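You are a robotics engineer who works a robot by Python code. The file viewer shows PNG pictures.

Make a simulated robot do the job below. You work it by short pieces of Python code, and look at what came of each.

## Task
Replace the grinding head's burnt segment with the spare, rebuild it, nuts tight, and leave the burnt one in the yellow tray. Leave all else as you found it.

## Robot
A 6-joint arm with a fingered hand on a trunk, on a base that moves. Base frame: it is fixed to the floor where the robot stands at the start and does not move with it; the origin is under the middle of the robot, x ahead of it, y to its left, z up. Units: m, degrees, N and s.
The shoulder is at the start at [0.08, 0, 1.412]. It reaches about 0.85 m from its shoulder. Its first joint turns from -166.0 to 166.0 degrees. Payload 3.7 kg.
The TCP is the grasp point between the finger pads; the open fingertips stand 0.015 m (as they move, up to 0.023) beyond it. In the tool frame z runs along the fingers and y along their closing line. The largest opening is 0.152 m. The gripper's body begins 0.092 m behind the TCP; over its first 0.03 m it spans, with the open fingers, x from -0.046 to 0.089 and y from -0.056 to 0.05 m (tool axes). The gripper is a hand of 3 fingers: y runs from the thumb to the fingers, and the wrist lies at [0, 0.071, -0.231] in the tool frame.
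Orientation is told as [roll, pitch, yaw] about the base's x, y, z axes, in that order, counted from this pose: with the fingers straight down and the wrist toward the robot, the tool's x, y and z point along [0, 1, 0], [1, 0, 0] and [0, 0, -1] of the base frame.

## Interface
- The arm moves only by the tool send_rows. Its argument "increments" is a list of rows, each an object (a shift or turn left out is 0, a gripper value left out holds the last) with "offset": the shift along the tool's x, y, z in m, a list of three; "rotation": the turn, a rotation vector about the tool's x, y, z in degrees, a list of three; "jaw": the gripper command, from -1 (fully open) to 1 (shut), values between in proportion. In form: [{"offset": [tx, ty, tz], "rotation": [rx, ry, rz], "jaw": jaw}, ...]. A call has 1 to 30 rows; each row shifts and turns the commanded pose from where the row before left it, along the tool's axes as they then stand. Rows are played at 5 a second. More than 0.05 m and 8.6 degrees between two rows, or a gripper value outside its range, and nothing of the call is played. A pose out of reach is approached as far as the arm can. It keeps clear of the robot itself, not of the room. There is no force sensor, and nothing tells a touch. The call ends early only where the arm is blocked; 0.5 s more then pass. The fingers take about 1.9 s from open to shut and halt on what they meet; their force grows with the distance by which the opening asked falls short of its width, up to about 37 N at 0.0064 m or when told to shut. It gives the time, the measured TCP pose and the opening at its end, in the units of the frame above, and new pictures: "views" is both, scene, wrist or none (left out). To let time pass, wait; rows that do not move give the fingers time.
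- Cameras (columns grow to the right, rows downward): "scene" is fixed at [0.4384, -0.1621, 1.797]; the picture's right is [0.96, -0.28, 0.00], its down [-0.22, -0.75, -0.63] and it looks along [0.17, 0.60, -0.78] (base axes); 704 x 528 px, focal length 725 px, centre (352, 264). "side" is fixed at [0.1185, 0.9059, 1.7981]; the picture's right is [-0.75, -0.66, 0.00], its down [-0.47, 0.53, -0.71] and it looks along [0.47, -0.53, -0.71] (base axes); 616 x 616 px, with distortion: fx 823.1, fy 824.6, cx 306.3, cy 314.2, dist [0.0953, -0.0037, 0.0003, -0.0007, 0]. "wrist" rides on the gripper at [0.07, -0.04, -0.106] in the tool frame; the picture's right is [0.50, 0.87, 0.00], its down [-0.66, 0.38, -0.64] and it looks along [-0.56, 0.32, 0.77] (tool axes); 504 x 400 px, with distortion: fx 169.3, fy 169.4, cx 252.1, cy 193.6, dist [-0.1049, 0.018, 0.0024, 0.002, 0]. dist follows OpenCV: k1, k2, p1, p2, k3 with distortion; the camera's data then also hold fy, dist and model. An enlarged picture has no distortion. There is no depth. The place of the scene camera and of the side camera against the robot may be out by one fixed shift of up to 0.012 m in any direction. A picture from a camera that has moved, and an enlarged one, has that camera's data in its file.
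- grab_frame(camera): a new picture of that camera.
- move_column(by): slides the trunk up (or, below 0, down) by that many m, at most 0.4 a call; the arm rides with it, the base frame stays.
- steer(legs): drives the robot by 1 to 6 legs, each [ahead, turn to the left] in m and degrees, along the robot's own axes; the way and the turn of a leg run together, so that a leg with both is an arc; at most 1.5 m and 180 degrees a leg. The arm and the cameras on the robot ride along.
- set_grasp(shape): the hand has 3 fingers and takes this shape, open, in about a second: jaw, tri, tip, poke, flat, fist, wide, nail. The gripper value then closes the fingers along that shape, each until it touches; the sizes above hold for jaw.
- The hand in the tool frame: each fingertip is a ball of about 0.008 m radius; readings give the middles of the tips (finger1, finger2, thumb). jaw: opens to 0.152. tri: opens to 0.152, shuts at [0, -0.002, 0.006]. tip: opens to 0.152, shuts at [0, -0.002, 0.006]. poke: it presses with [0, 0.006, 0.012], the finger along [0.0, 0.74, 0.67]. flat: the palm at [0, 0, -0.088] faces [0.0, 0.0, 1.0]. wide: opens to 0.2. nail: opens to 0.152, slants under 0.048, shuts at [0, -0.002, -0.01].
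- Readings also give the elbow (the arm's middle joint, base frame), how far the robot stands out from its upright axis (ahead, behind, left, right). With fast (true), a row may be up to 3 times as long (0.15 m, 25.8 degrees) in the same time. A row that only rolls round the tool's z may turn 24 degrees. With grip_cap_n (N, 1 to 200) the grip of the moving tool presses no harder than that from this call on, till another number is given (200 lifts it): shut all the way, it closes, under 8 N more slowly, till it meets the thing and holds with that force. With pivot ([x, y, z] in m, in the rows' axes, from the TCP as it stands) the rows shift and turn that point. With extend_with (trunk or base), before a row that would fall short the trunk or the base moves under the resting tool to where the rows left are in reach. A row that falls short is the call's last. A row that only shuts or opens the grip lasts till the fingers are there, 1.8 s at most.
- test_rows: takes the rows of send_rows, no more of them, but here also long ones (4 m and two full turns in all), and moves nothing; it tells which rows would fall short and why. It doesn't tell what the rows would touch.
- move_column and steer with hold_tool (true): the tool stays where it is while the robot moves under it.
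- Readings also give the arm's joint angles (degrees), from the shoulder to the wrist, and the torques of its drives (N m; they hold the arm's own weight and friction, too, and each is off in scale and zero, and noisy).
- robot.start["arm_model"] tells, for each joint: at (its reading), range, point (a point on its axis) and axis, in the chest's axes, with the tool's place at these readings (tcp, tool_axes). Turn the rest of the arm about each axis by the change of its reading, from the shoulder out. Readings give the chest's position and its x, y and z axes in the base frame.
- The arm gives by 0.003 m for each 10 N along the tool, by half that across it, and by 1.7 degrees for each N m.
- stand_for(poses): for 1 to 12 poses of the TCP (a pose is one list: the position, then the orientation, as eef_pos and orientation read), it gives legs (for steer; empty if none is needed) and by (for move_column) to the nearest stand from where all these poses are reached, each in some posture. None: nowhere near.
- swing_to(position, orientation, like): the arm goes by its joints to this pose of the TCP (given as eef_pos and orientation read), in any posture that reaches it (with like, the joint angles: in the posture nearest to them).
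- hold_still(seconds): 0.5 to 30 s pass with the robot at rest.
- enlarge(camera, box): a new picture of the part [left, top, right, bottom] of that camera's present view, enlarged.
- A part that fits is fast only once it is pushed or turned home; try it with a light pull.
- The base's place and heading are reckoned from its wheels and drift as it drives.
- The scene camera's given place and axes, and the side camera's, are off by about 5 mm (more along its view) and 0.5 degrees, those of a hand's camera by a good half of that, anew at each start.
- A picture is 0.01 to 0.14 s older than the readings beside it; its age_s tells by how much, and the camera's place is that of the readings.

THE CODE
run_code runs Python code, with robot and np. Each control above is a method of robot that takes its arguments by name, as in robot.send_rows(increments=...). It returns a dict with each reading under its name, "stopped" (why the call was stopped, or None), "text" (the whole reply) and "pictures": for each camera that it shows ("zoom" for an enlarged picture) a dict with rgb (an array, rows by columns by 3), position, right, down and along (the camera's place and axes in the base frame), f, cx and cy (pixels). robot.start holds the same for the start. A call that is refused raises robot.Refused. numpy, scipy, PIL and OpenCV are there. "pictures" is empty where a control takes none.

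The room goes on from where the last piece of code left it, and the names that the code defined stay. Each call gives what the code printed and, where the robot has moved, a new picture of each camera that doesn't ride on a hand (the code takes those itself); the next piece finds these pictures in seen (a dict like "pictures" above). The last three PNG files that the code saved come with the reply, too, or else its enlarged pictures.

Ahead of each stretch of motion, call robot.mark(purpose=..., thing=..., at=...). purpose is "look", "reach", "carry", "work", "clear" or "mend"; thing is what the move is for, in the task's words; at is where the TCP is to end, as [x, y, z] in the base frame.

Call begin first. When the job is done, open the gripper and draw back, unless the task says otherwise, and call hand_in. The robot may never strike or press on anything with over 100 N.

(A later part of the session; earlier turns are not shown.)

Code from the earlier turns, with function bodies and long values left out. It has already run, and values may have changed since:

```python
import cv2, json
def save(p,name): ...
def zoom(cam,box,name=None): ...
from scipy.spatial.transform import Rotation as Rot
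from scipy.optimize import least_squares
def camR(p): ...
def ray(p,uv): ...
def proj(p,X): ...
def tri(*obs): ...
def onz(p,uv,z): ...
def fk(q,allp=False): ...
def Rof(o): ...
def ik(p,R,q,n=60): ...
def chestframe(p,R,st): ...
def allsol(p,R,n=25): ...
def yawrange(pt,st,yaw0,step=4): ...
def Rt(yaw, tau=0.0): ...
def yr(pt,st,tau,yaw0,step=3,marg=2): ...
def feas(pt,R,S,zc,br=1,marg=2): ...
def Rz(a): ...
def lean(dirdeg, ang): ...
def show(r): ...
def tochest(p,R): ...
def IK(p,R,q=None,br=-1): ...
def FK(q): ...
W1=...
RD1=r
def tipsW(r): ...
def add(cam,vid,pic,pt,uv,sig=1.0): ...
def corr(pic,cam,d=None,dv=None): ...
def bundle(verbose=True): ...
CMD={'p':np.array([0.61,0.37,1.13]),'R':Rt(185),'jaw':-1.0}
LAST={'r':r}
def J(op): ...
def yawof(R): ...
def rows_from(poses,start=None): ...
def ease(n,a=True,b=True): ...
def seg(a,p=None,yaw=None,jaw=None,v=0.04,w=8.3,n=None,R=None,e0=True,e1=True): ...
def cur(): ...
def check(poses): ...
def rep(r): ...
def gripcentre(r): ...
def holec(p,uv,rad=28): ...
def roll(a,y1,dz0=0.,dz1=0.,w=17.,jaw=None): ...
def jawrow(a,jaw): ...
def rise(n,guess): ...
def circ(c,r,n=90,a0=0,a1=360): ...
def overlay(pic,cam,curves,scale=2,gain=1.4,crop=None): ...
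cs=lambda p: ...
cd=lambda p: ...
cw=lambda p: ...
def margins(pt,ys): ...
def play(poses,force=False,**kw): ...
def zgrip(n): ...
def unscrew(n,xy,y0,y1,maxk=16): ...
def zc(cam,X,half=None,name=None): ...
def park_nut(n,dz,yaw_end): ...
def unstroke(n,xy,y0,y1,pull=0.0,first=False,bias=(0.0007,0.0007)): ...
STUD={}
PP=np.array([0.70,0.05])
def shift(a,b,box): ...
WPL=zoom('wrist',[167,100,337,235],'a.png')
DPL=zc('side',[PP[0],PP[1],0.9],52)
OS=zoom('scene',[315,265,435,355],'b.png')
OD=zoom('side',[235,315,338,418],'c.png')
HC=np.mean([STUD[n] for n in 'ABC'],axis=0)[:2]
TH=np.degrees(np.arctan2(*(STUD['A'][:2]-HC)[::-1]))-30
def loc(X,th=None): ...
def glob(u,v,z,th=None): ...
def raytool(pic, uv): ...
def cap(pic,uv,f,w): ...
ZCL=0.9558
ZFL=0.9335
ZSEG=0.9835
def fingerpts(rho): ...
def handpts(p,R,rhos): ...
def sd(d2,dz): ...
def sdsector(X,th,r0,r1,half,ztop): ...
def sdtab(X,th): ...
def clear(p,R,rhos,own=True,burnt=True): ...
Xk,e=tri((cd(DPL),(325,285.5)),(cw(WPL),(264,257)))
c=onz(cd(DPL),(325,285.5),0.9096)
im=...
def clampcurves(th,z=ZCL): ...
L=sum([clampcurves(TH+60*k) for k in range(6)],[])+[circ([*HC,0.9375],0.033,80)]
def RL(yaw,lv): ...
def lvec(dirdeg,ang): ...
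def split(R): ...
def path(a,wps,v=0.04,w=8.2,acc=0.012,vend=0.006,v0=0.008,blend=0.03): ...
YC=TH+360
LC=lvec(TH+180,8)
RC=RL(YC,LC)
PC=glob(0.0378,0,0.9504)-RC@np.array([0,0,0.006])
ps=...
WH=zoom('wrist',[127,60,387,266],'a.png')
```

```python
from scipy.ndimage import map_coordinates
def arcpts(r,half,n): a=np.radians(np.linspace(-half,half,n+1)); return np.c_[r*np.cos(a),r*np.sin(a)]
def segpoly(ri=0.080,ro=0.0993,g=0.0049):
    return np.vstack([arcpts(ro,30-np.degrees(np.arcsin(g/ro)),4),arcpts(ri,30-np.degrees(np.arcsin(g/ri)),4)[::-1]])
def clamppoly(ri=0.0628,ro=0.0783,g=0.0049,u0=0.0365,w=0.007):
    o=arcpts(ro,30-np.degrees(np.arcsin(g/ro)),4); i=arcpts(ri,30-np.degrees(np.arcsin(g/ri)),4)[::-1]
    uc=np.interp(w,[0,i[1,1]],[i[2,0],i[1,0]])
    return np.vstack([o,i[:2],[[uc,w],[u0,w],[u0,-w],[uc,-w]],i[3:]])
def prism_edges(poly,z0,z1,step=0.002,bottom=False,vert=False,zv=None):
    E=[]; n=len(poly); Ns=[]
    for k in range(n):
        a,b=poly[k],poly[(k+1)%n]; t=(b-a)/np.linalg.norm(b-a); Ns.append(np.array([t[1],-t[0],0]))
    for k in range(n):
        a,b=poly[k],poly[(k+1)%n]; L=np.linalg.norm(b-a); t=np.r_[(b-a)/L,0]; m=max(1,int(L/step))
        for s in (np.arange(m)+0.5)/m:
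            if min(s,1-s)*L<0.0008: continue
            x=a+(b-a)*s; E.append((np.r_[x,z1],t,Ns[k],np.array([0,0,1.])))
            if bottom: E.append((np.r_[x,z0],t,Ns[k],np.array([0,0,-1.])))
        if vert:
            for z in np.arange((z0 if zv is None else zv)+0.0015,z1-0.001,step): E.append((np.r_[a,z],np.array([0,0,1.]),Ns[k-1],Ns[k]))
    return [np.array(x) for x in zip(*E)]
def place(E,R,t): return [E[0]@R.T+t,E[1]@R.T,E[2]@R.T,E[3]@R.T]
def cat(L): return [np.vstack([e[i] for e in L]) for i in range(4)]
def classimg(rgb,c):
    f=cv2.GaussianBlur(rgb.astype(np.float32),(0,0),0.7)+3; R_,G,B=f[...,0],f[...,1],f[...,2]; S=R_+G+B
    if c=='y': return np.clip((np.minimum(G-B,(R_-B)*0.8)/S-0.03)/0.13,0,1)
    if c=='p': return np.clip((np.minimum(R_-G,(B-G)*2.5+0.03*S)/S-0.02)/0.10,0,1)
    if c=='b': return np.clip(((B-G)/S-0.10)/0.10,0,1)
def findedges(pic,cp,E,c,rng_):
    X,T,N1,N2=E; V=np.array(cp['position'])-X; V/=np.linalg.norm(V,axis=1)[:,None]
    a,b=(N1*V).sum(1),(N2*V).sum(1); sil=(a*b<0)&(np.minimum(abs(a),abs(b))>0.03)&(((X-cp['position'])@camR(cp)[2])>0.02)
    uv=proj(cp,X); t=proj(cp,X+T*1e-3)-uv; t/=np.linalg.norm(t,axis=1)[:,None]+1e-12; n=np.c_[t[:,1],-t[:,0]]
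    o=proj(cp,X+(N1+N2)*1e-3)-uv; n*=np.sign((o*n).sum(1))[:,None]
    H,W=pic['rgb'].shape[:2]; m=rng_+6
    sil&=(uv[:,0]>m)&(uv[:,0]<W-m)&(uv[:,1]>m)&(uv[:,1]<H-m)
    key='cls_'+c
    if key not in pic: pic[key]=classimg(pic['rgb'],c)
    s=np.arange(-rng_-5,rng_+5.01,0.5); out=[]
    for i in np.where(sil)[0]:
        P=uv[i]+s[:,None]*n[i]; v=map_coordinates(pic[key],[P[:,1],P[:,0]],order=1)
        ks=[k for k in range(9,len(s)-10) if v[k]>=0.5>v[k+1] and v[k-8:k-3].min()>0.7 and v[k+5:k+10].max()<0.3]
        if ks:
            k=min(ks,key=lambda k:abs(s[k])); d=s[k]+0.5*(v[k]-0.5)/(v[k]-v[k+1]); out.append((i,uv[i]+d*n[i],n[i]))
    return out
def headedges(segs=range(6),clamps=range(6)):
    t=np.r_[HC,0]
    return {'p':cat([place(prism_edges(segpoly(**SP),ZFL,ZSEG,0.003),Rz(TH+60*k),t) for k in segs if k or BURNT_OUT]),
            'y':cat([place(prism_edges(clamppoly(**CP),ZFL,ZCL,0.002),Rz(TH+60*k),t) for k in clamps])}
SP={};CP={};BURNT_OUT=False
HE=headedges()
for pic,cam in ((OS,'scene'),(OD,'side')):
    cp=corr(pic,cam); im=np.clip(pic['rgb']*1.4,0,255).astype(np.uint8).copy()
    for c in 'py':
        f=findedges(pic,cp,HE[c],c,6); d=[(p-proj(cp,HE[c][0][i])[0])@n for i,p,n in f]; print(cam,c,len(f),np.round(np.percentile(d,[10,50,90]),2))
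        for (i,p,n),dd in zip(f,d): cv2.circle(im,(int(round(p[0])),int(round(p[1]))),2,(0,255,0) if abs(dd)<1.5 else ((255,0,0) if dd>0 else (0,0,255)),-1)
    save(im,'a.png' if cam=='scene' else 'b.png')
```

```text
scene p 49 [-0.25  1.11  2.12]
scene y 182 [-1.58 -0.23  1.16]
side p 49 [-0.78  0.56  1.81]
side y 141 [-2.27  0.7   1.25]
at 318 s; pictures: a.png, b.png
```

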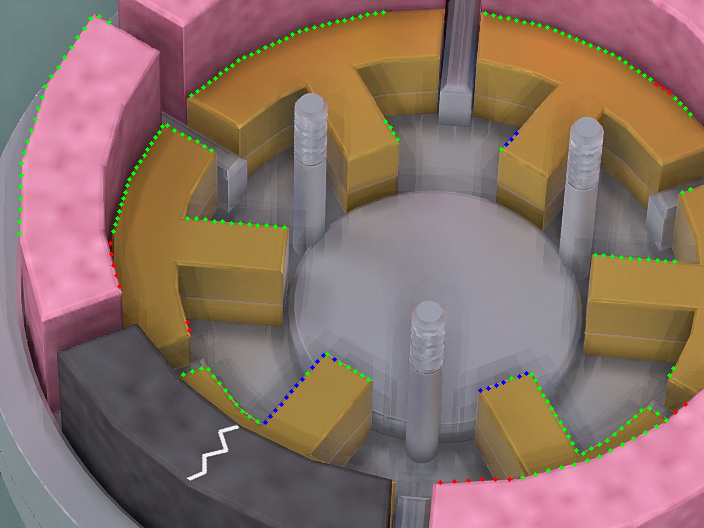

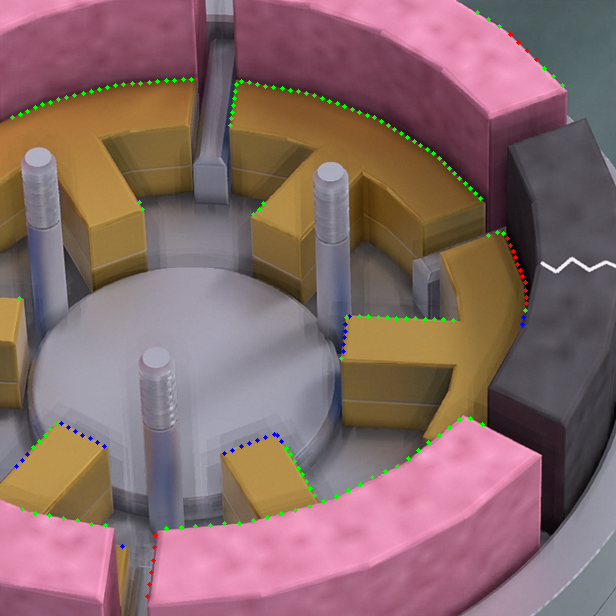

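```python
CP={'u0':0.037}; SP={'ro':0.0997}; HE=headedges()
def mount(pic,r):
    Rm=Rof(r['orientation']); return Rm.T@(pic['position']-np.array(r['eef_pos'])),camR(pic)@Rm
print(mount(robot.start['pictures']['wrist'],robot.start)[0],mount(W1,RD1)[0],mount(WH,LAST['r'])[0])
WMOUNT=(np.array([0.07,-0.0404,-0.106]),mount(W1,RD1)[1]); print(WMOUNT[1])
def wtiles(boxes=((110,60,260,179),(240,60,390,179),(110,150,260,269),(240,150,390,269))):
    return [zoom('wrist',list(b)) for b in boxes]
def toolcam(pic,p,R):
    q=dict(pic); q['position']=p+R@WMOUNT[0]; q['right'],q['down'],q['along']=WMOUNT[1]@R.T; return corr(q,'wrist')
def fit_tool(pics,E,p0=None,R0_=None,rngs=(14,6,3),show_=None,prior=(0.003,0.006)):
    p0=CMD['p'] if p0 is None else p0; R0_=CMD['R'] if R0_ is None else R0_; x=np.zeros(6)
    pose=lambda x:(p0+x[:3],Rot.from_rotvec(x[3:]).as_matrix()@R0_)
    for rg in rngs:
        M=[]
        for pic in pics:
            cp=toolcam(pic,*pose(x))
            for c in E:
                f=findedges(pic,cp,E[c],c,rg)
                if f: M.append((pic,E[c][0][[a[0] for a in f]],np.array([a[1] for a in f]),np.array([a[2] for a in f])))
        def fun(x):
            return np.concatenate([((proj(toolcam(pic,*pose(x)),X)-uv)*n).sum(1) for pic,X,uv,n in M]+[x[:3]/prior[0],x[3:]/prior[1]])
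        s=least_squares(fun,x,x_scale=1e-3,loss='soft_l1',f_scale=1.0 if rg<8 else 2.); x=s.x
    res=s.fun[:-6]; sdv=np.sqrt(np.diag(np.linalg.inv(s.jac.T@s.jac)))
    print('tool fit: n',len(res),'med|res|',round(np.median(abs(res)),2),'dp mm',np.round(x[:3]*1000,2),'drot',np.round(np.degrees(x[3:]),2),'sd',np.round(sdv[:3]*1000,2))
    if show_:
        ims=[]
        for pic in pics:
            im=np.clip(pic['rgb']*1.4,0,255).astype(np.uint8).copy(); cp=toolcam(pic,*pose(x))
            for pc_,X,uv,n in M:
                if pc_ is pic:
                    for a,b in zip(proj(cp,X),uv): cv2.circle(im,tuple(int(round(t)) for t in a),1,(0,255,0) if np.linalg.norm(a-b)<1.5 else (255,0,0),-1)
            ims.append(cv2.resize(im,(504,400)))
        while len(ims)%2: ims.append(ims[-1]*0)
        save(np.vstack([np.hstack(ims[i:i+2]) for i in range(0,len(ims),2)]),show_)
    return pose(x)
T=wtiles(((130,40,280,159),(220,70,370,189),(120,130,270,249),(220,150,370,269)))
pt,Rt_=fit_tool(T,HE,show_='a.png'); print(np.array(LAST['r']['eef_pos'])-CMD['p'])
```

```text
[ 0.0708 -0.0402 -0.1059] [ 0.069  -0.0413 -0.1069] [ 0.0696 -0.0402 -0.1067]
[[ 0.4988  0.8667  0.0014]
 [-0.6627  0.3824 -0.6439]
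 [-0.5586  0.3202  0.7651]]
tool fit: n 415 med|res| 0.57 dp mm [ 0.63 -1.22  2.73] drot [ 0.55 -0.04 -0.28] sd [0.09 0.09 0.08]
[ 0.0001 -0.0005  0.003 ]
at 318 s; pictures: a.png
```

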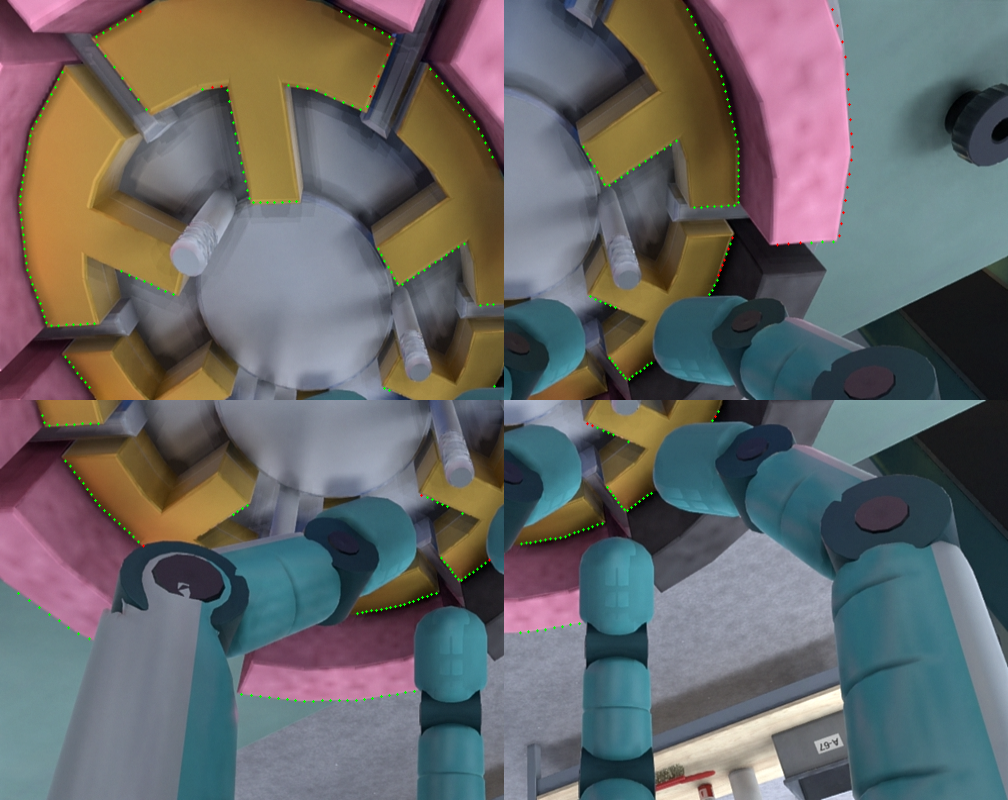

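```python
a_=np.radians(40); WMOUNT=(np.array([0.07,-0.0404,-0.106]),np.array([[0.5,np.sqrt(3)/2,0],[-np.cos(a_)*np.sqrt(3)/2,np.cos(a_)*0.5,-np.sin(a_)],[-np.sin(a_)*np.sqrt(3)/2,np.sin(a_)*0.5,np.cos(a_)]]))
pt,Rt_=fit_tool(T,HE)
CMD['p']=CMD['p']+np.array([0.0005,-0.0011,0.0027])
ps=seg(cur(),PC+[0,0,0.016],v=0.010); r=play(ps)
T=wtiles(((130,50,280,169),(220,70,370,189),(120,140,270,259),(220,150,370,269)))
pt,Rt_=fit_tool(T,HE,show_='a.png'); DH=zoom('side',[235,305,338,408],'b.png'); zoom('scene',[325,270,445,360],'c.png')
print([loc(x) for x in pt+np.array(r['fingertips'])@Rt_.T])
```

```text
tool fit: n 415 med|res| 0.57 dp mm [ 0.6  -0.91  2.83] drot [ 0.64 -0.   -0.37] sd [0.09 0.09 0.08]
t319.9 cmd [0.6225 0.3772 0.9723] yaw 217.5 | err mm [ 0.4  0.6 -1.8] deg [-0.1 -0.1 -0.2] gap 0.0241 tipr [20.2 20.6 20.1] tipz [6.5 6.2 5.6] chz 1.4756
    q [-43.1, 23.5, 0.0, 81.1, -7.2, -73.3, -167.0] tq [0.15, 12.59, 0.18, 4.57, -0.12, 0.59, 0.05]
tool fit: n 275 med|res| 0.64 dp mm [0.73 0.88 0.6 ] drot [ 0.06 -0.11 -0.31] sd [0.04 0.05 0.05]
[array([ 46.3,  17.5, 967.8]), array([ 45.8, -18.7, 968.1]), array([ 16.7,   0.2, 964.6])]
at 320 s; pictures: scene, side, a.png, b.png, c.png
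```

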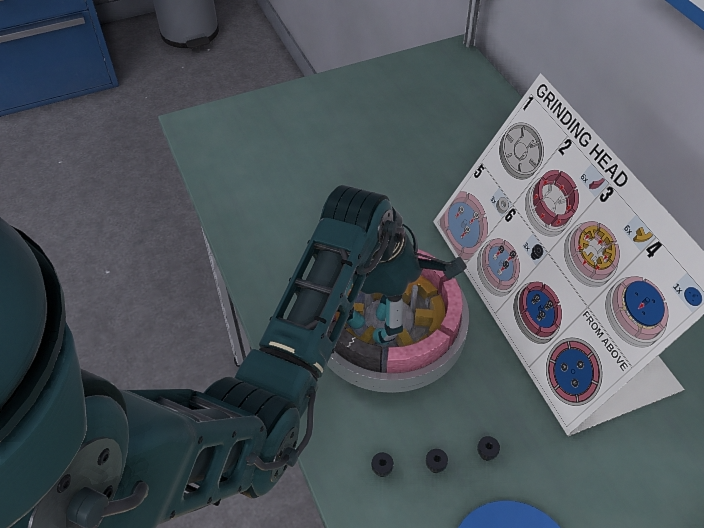

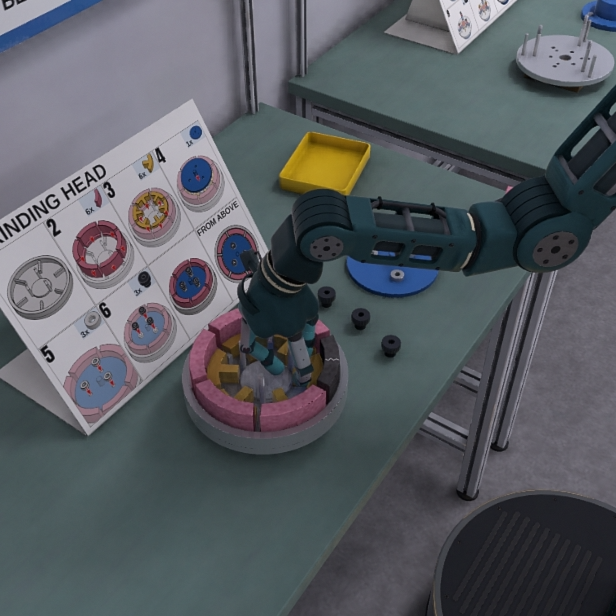

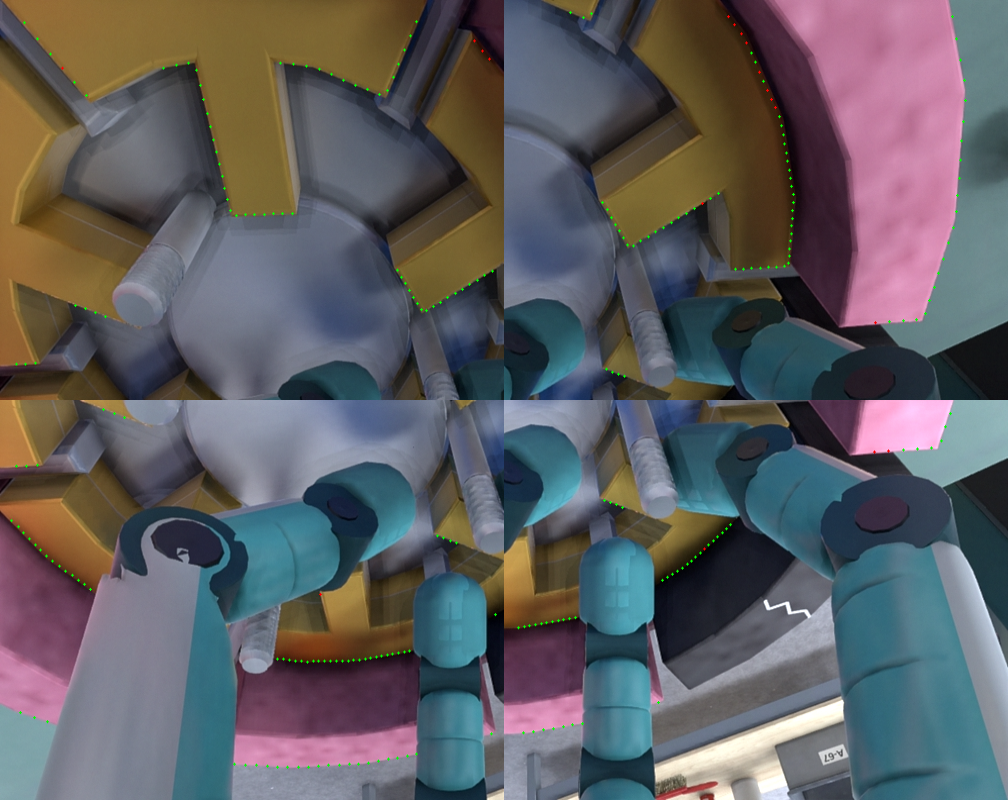

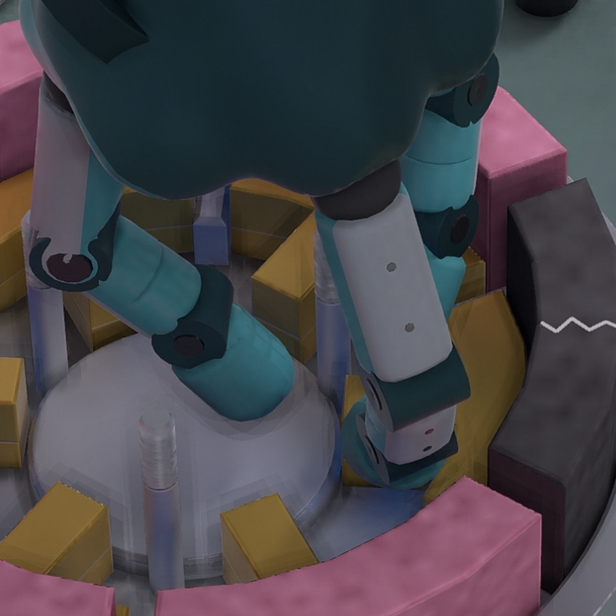

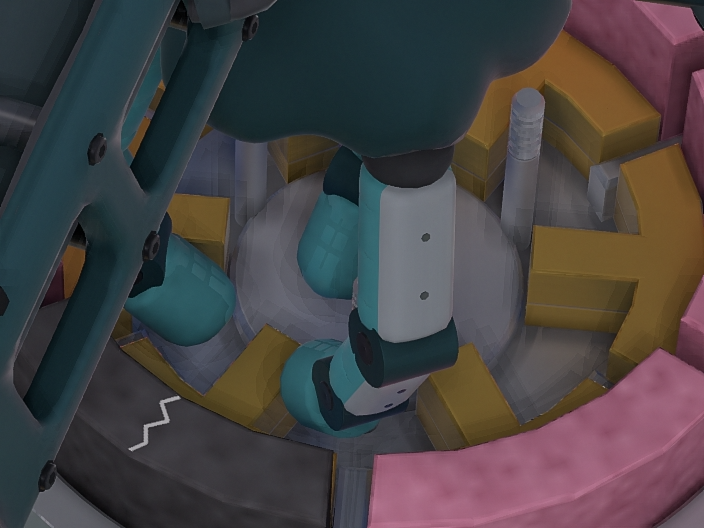

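```python
def duv(du,dv,dz=0.): return glob(du,dv,dz)-np.r_[HC,0]
PC1=PC+duv(0.0009,0.0003,-0.0003)
r=play(seg(cur(),PC1,v=0.006))
T=wtiles(((130,50,280,169),(220,70,370,189),(120,140,270,259),(220,150,370,269)))
pt,Rt_=fit_tool(T,HE,show_='a.png'); DH=zoom('side',[235,315,338,418],'b.png'); zoom('scene',[315,275,435,365],'c.png')
print([loc(x) for x in pt+np.array(r['fingertips'])@Rt_.T])
```

```text
t321.2 cmd [0.6219 0.3764 0.956 ] yaw 217.5 | err mm [ 1.4  1.3 -1.2] deg [-0.1 -0.1 -0.2] gap 0.0234 tipr [20.2 20.7 20.1] tipz [6.5 6.7 5.6] chz 1.4756
    q [-43.1, 23.0, 0.0, 78.6, -7.3, -70.2, -166.7] tq [0.18, 10.65, 0.62, 3.55, -0.01, -0.06, -0.02]
tool fit: n 255 med|res| 0.66 dp mm [1.28 0.73 1.49] drot [ 0.   -0.15 -0.46] sd [0.04 0.05 0.05]
[array([ 46.9,  18.2, 952.4]), array([ 47.4, -17.5, 952.3]), array([ 17.3,   1. , 949.2])]
at 321 s; pictures: scene, side, a.png, b.png, c.png
```

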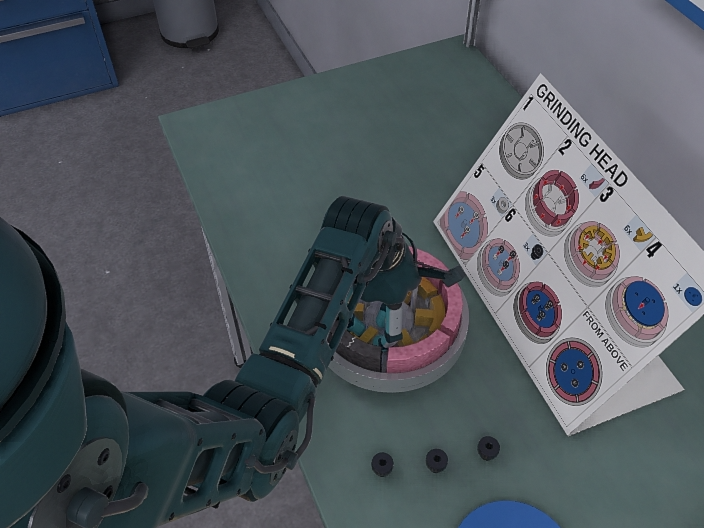

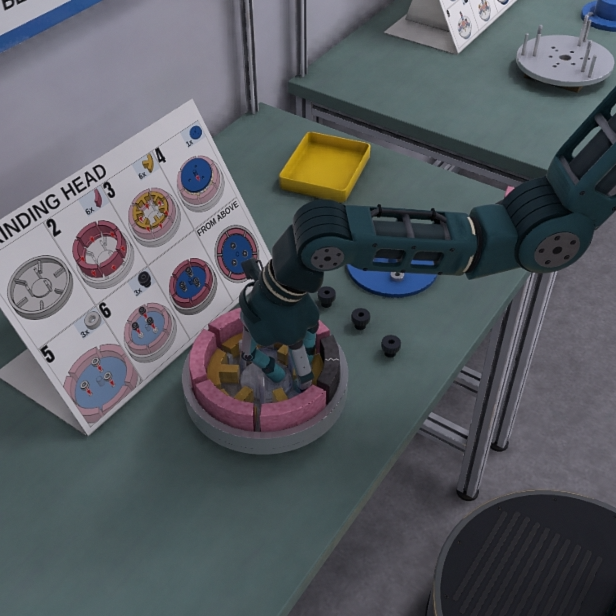

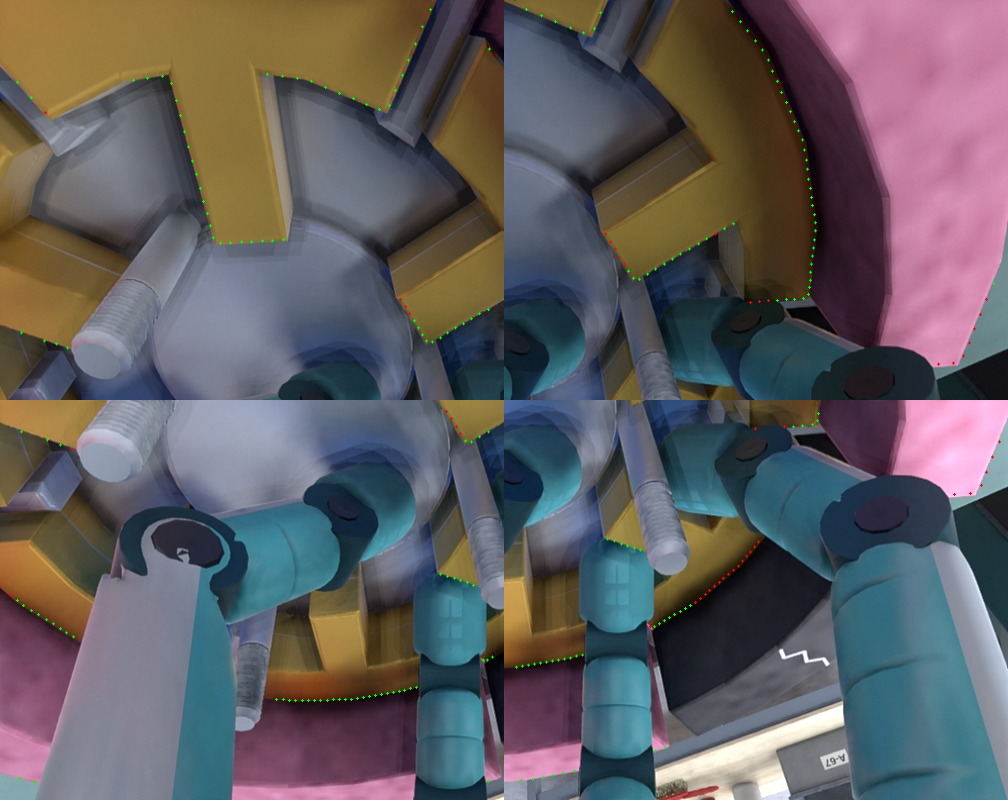

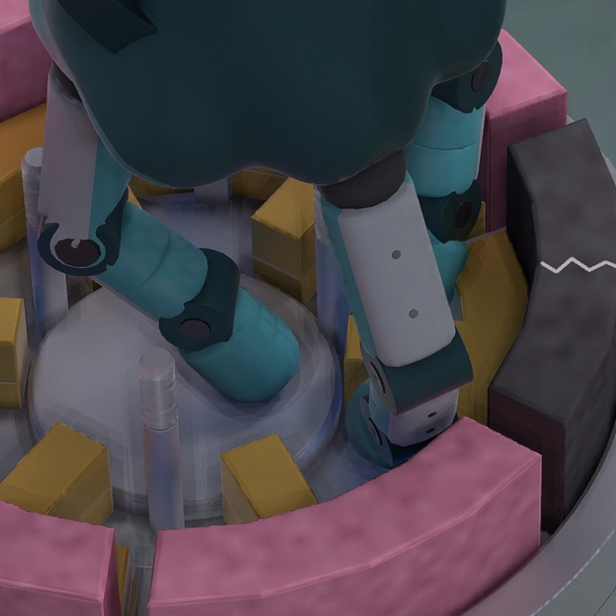

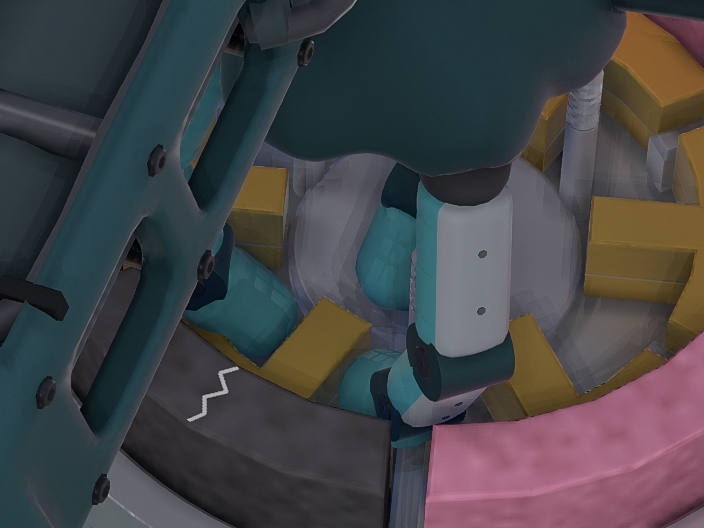

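```python
PC2=PC1+duv(0.0002,-0.0003,-0.0015)
ps=[(PC1+duv(0,0,-0.0003),RC,J(0.019)),(PC2,RC,J(0.019)),(PC2,RC,1.0)]
r=play(ps,grip_cap_n=24); print(r['fingertips'])
HE5=headedges(clamps=range(1,6))
T=wtiles(((130,50,280,169),(220,70,370,189),(120,140,270,259),(220,150,370,269)))
pt,Rt_=fit_tool(T,HE5,show_='a.png'); DH=zoom('side',[235,315,338,418],'b.png'); SH=zoom('scene',[315,275,435,365],'c.png')
print([loc(x) for x in pt+np.array(r['fingertips'])@Rt_.T]); GC=(pt,Rt_,cur())
```

```text
t322.6 cmd [0.6216 0.3765 0.9545] yaw 217.5 | err mm [ 0.3 -0.4 -1.1] deg [-0.  -0.1 -0.1] gap 0.0191 tipr [13.6 14.   7.4] tipz [4.6 3.7 1.3] chz 1.4756
    q [-43.1, 22.9, 0.0, 78.4, -7.3, -70.0, -166.6] tq [-0.22, 11.92, 0.95, 4.05, -0.1, 0.3, 0.02]
[[0.012, 0.0065, 0.0046], [-0.0119, 0.0073, 0.0037], [-0.0001, -0.0074, 0.0013]]
tool fit: n 212 med|res| 0.58 dp mm [0.83 0.12 0.95] drot [-0.01 -0.03 -0.26] sd [0.04 0.05 0.05]
[array([ 44.5,  12.4, 951.8]), array([ 45. , -11.5, 952.8]), array([ 30.2,   0.3, 953.2])]
at 323 s; pictures: scene, side, a.png, b.png, c.png
```

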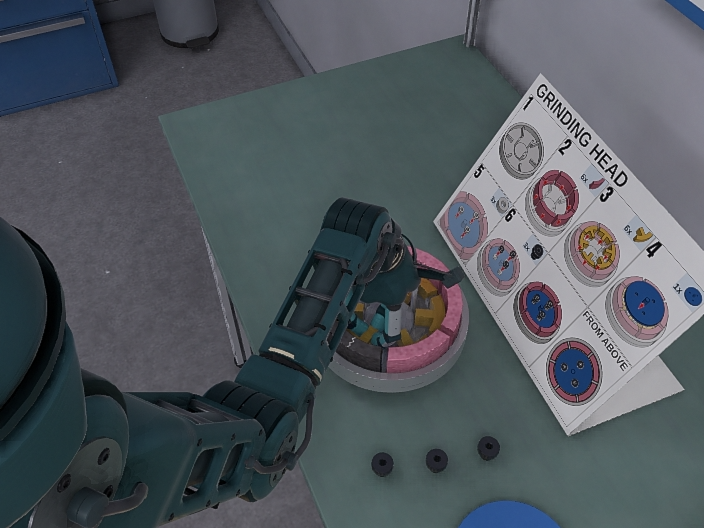

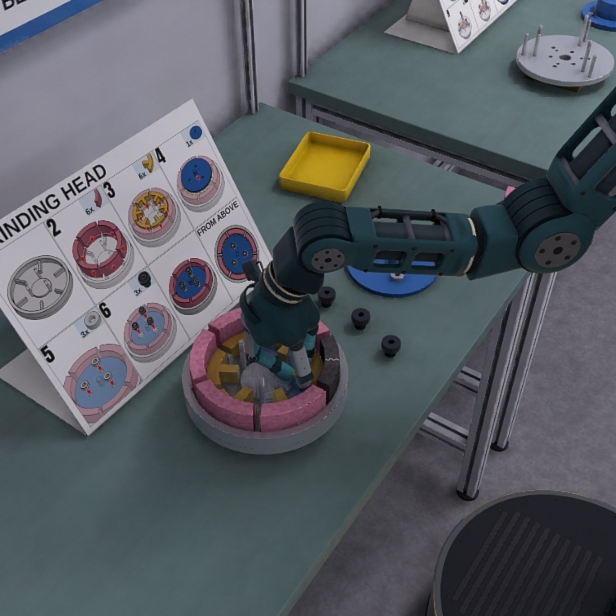

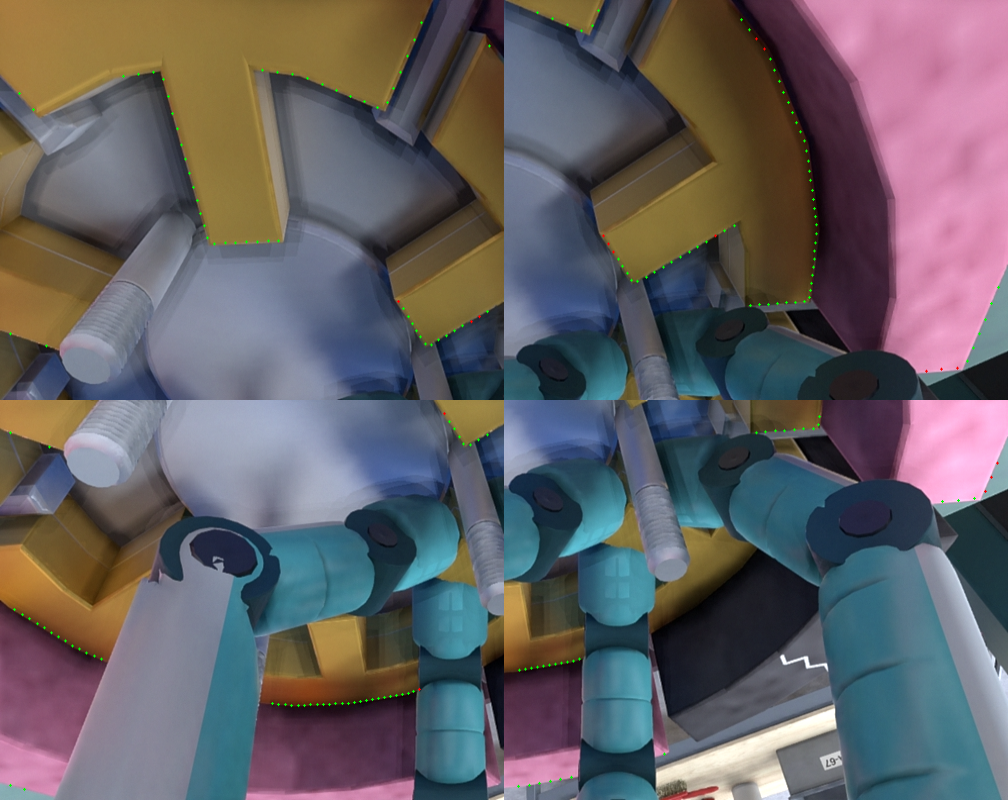

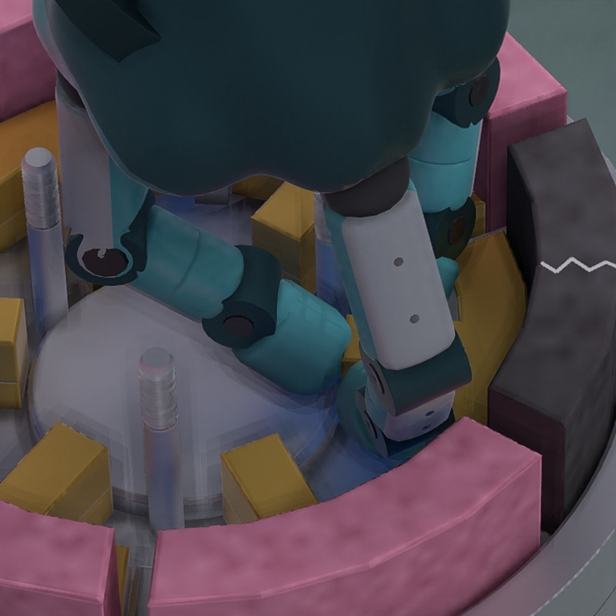

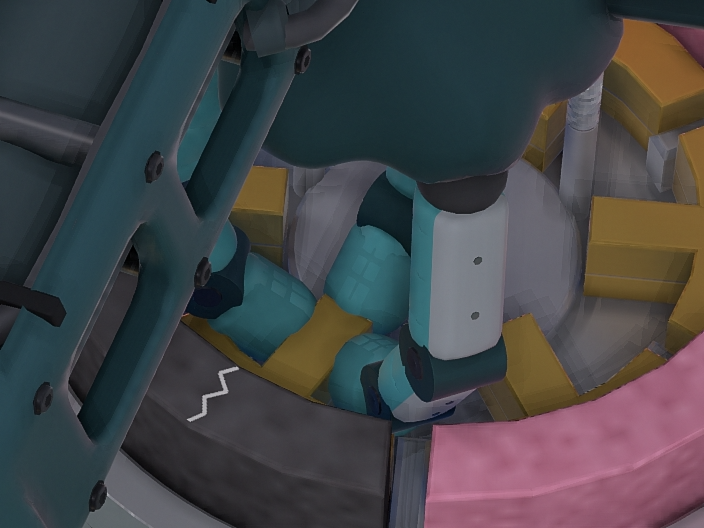

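```python
PCP=np.array([0.585,0.115])
robot.mark(purpose='carry',thing='yellow clamp to the table',at=[PCP[0],PCP[1],0.903])
r=play(seg(cur(),PC2+[0,0,0.014],v=0.004)); print(r['fingertips'])
T=wtiles(((130,50,280,169),(220,70,370,189),(120,140,270,259),(220,150,370,269)))
pt,Rt_=fit_tool(T,HE5,show_='a.png'); DH=zoom('side',[235,315,338,418],'b.png'); SH=zoom('scene',[315,275,435,365],'c.png')
```

```text
t324.1 cmd [0.6216 0.3765 0.9685] yaw 217.5 | err mm [-0.   0.1 -1.5] deg [ 0.  -0.2 -0.1] gap 0.0199 tipr [13.6 14.   7.4] tipz [4.6 3.7 0.5] chz 1.4756
    q [-43.2, 22.9, 0.0, 81.1, -7.3, -72.6, -166.9] tq [-0.24, 14.92, 0.63, 5.75, -0.06, 0.93, 0.07]
[[0.012, 0.0065, 0.0046], [-0.0119, 0.0073, 0.0037], [0.0007, -0.0074, 0.0005]]
tool fit: n 245 med|res| 0.68 dp mm [ 0.12 -0.27 -0.48] drot [ 0.07 -0.21 -0.19] sd [0.05 0.06 0.05]
at 324 s; pictures: scene, side, a.png, b.png, c.png
```

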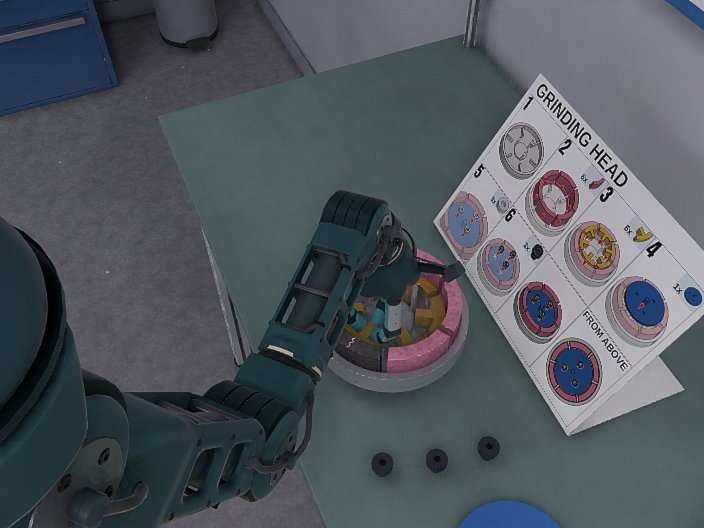

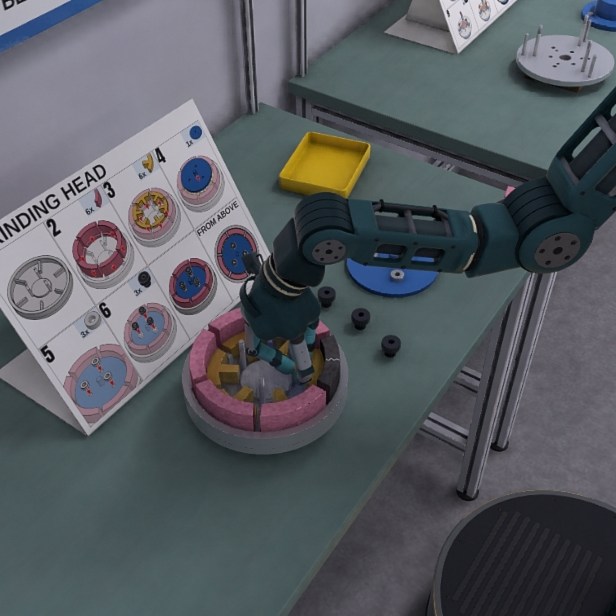

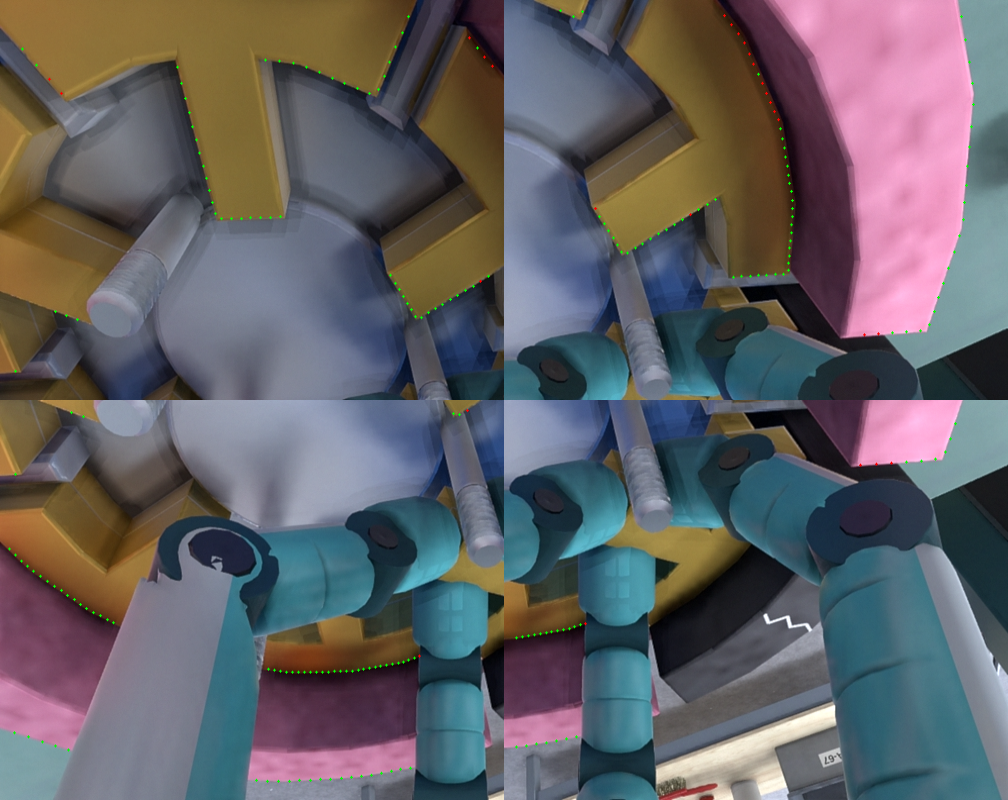

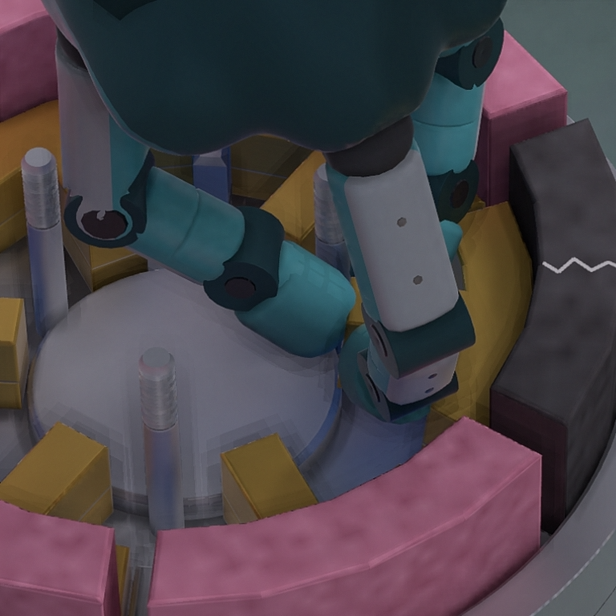

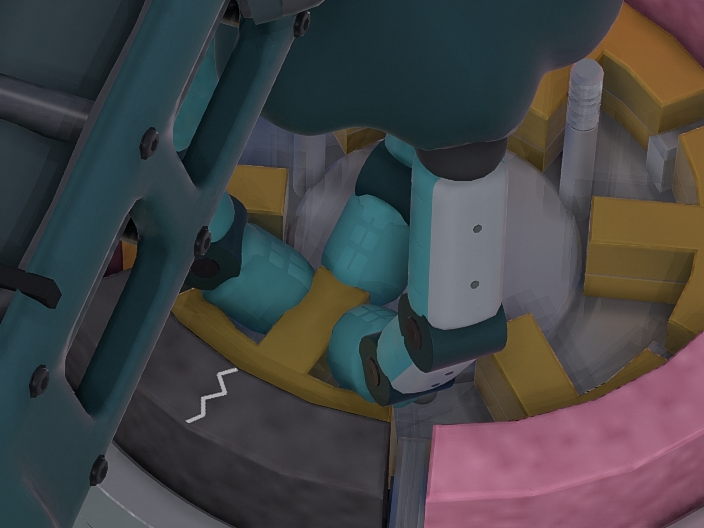

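```python
def fit_obj(views,E,c,R0_,t0,ctr,rngs=(14,6,3),show_=None,prior=(0.004,0.1),mask=None,planar=False):
    """views: (pic,corrected cam). pose X=R@x+t; ctr: pivot in object frame"""
    x=np.zeros(6); c0=R0_@ctr+t0
    def pose(x):
        R=Rot.from_rotvec(x[3:]).as_matrix()@R0_; return R,c0+x[:3]-R@ctr
    w=np.r_[[1/prior[0]]*3,[1/prior[1]]*3]
    if planar: w[[2,3,4]]=[3e4,3e3,3e3]
    for rg in rngs:
        M=[]
        for pic,cp in views:
            f=findedges(pic,cp,place(E,*pose(x)),c,rg)
            if f: M.append((pic,cp,E[0][[a[0] for a in f]],np.array([a[1] for a in f]),np.array([a[2] for a in f])))
        def fun(x):
            R,t=pose(x); return np.concatenate([((proj(cp,X@R.T+t)-uv)*n).sum(1) for pic,cp,X,uv,n in M]+[x*w])
        s=least_squares(fun,x,x_scale=[1e-3]*3+[1e-2]*3,loss='cauchy',f_scale=1.0 if rg<8 else 3.); x=s.x
    res=s.fun[:-6]; sdv=np.sqrt(np.diag(np.linalg.inv(s.jac.T@s.jac)))
    print('obj fit: n',[len(m[2]) for m in M],'med|res|',round(np.median(abs(res)),2),'dp mm',np.round(x[:3]*1000,2),'drot',np.round(np.degrees(x[3:]),2),'sd',np.round(sdv[:3]*1000,2),np.round(np.degrees(sdv[3:]),2))
    R,t=pose(x)
    if show_:
        ims=[]
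        for pic,cp in views:
            im=np.clip(pic['rgb']*1.5,0,255).astype(np.uint8).copy()
            for a in proj(cp,E[0]@R.T+t):
                if 0<=a[0]<im.shape[1]-1 and 0<=a[1]<im.shape[0]-1: cv2.circle(im,tuple(int(round(q)) for q in a),1,(255,255,255),-1)
            for pc_,_,X,uv,n in M:
                if pc_ is pic:
                    for a,b in zip(proj(cp,X@R.T+t),uv): cv2.circle(im,tuple(int(round(q)) for q in b),2,(0,255,0) if np.linalg.norm(a-b)<1.5 else (255,0,0),-1)
            ims.append(cv2.resize(im,(int(im.shape[1]*560/im.shape[0]),560)))
        save(np.hstack(ims),show_)
    return R,t
def relpose(R,t,ctr,th=None):
    th=TH if th is None else th
    return 'ctr(u,v,z)',loc(R@ctr+t,th),'rot about u,v,z',np.round(np.degrees(Rot.from_matrix(Rz(-th)@R).as_rotvec()),2)
ECL=prism_edges(clamppoly(**CP),ZFL,ZCL,0.0015,vert=True,zv=0.944); CCL=np.array([0.06,0,ZCL])
R1=Rz(TH)@Rot.from_euler('y',5,degrees=True).as_matrix(); t1=glob(0.0605,0,ZCL+0.011)-R1@CCL
Rc,tc=fit_obj([(SH,cs(SH)),(DH,cd(DH)),(T[3],toolcam(T[3],pt,Rt_))],ECL,'y',R1,t1,CCL,rngs=(7,4,3),show_='a.png'); print(relpose(Rc,tc,CCL))
```

```text
obj fit: n [37, 30, 42] med|res| 0.51 dp mm [-0.77 -0.56 -0.27] drot [-1.15  0.27 -0.79] sd [0.07 0.11 0.1 ] [0.5  0.42 0.18]
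('ctr(u,v,z)', array([ 61.5,  -0. , 966.5]), 'rot about u,v,z', array([ 0.78,  4.09, -0.76]))
at 324 s; pictures: none, as the robot has not moved
```

```python
ps=path(cur(),[(PC2+duv(-0.0008,-0.0005,0.022),None,None),(PC2+duv(-0.0015,-0.001,0.035),None,None),(PC2+duv(-0.003,-0.002,0.072),YC-2,None)],v=0.012,acc=0.003,v0=0.003,vend=0.008,blend=0.005)
print(len(ps),check(ps)); r=play(ps); print(r['fingertips'])
T=wtiles(((130,40,280,159),(220,60,370,179),(120,130,270,249),(220,130,370,249)))
pt,Rt_=fit_tool(T,HE5); DH=zc('side',CMD['p']+duv(0.015,0,-0.01),name='b.png'); SH=zc('scene',CMD['p']+duv(0.015,0,-0.01),name='c.png')
```

```text
7 (4.5, 2, array([ -43.,   24.,    0.,   84.,   -7.,  -76., -168.]))
t325.9 cmd [0.6228 0.38   1.0265] yaw 215.4 | err mm [0.9 0.9 0.4] deg [ 0.1 -0.2  0.2] gap 0.0198 tipr [13.6 14.   6.5] tipz [4.6 3.7 1.2] chz 1.4756
    q [-43.6, 25.9, 0.0, 89.3, -8.1, -84.0, -166.6] tq [0.01, 14.94, 0.07, 4.08, -0.09, 0.59, -0.03]
[[0.012, 0.0065, 0.0046], [-0.0119, 0.0073, 0.0037], [0.0003, -0.0065, 0.0012]]
tool fit: n 332 med|res| 0.47 dp mm [0.96 0.19 0.44] drot [0.41 0.47 0.24] sd [0.13 0.12 0.1 ]
at 326 s; pictures: scene, side, b.png, c.png
```

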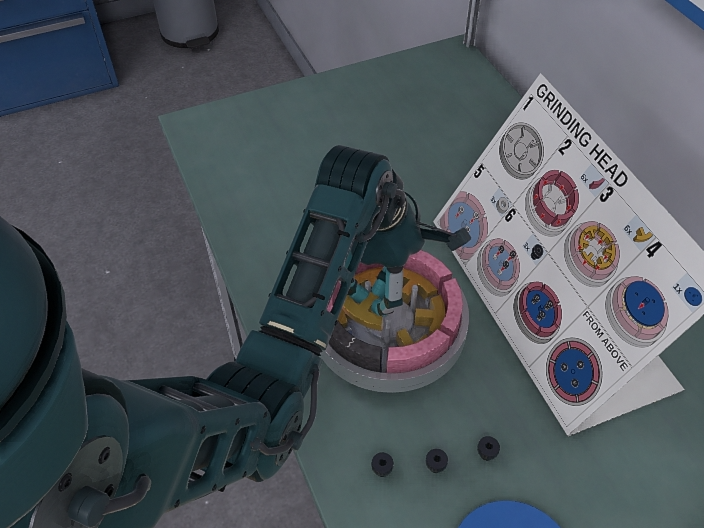

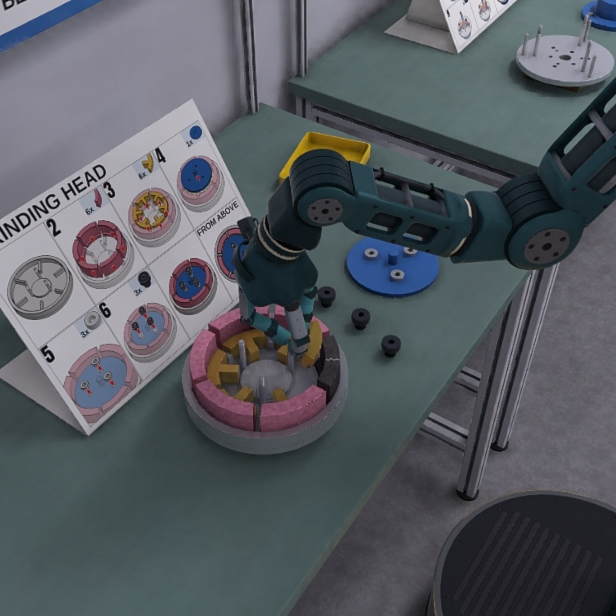

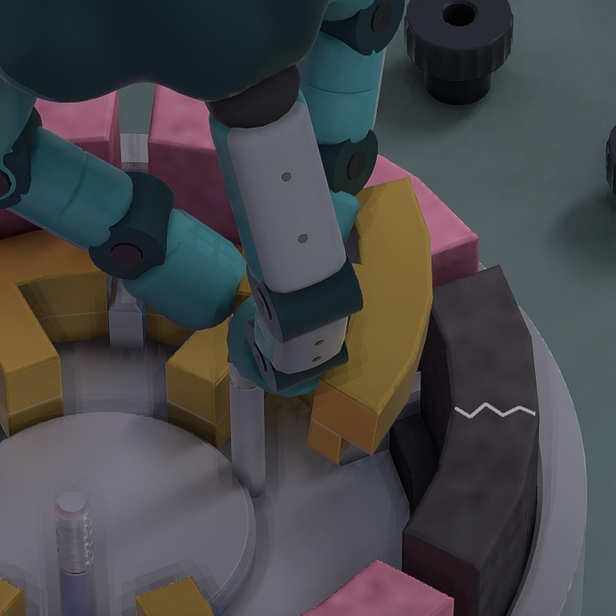

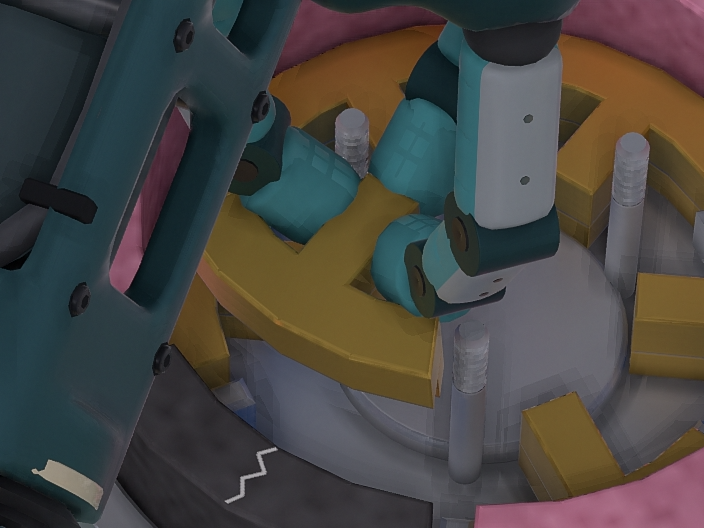

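```python
poly=clamppoly(**CP); print(poly*1000)
def fit_pts(obs,R0_,t0):
    def f(x):
        R=Rot.from_rotvec(x[3:]).as_matrix()@R0_; return np.concatenate([proj(cp,[R@np.array(X)+t0+x[:3]])[0]-uv for cp,X,uv in obs])
    s=least_squares(f,np.zeros(6),x_scale=[1e-3]*3+[1e-2]*3); print('res',np.round(s.fun,1))
    return Rot.from_rotvec(s.x[3:]).as_matrix()@R0_,t0+s.x[:3]
P3=lambda k,z=ZCL:[*poly[k],z]
obs=[(cd(DH),P3(4),(411,178)),(cd(DH),P3(0),(377,412)),(cd(DH),P3(12),(317,392)),(cs(SH),P3(4),(432,366)),(cs(SH),P3(10),(302,251)),(cs(SH),P3(7),(347,288)),(cs(SH),P3(9),(370,175)),(cs(SH),P3(8),(419,203))]
Rc,tc=fit_pts(obs,Rz(TH),np.r_[HC,0.07]); print(relpose(Rc,tc,CCL))
Rc,tc=fit_obj([(SH,cs(SH)),(DH,cd(DH))],ECL,'y',Rc,tc,CCL,rngs=(4,3),show_='a.png'); print(relpose(Rc,tc,CCL))
for uv in [(372,455),(308,444),(338,463)]:
    o,d=ray(cd(DH),uv); o=Rc.T@(o-tc); d=Rc.T@d; n=np.array([np.sin(np.radians(30)),np.cos(np.radians(30)),0]); X=o+d*(0.0049-o@n)/(d@n); print(np.hypot(X[0],X[1]),X[2])
```

```text
[[ 70.1269 -34.8297]
 [ 76.2293 -17.8879]
 [ 78.3      0.    ]
 [ 76.2293  17.8879]
 [ 70.1269  34.8297]
 [ 56.6706  27.0607]
 [ 61.2485  13.8731]
 [ 62.0171   7.    ]
 [ 37.       7.    ]
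 [ 37.      -7.    ]
 [ 62.0171  -7.    ]
 [ 61.2485 -13.8731]
 [ 56.6706 -27.0607]]
res [-6.4 -4.  -1.7  6.4 -1.2 -8.4 -2.2  5.  -4.3  1.8  1.9 -4.7 -3.   1.6 -1.1  3.3]
('ctr(u,v,z)', array([  56.8,   -3.6, 1024.9]), 'rot about u,v,z', array([ 2.85,  2.77, -1.49]))
obj fit: n [34, 50] med|res| 0.66 dp mm [-0.31 -0.72  0.71] drot [ 3.11  0.05 -0.16] sd [0.08 0.14 0.19] [0.61 0.84 0.24]
('ctr(u,v,z)', array([  57.5,   -3.2, 1025.6]), 'rot about u,v,z', array([ 0.33,  4.58, -1.76]))
0.07817538532140984 0.9415216053510365
0.06201280256868128 0.9330751549719906
0.0700312087327608 0.9327795833072745
at 326 s; pictures: a.png
```

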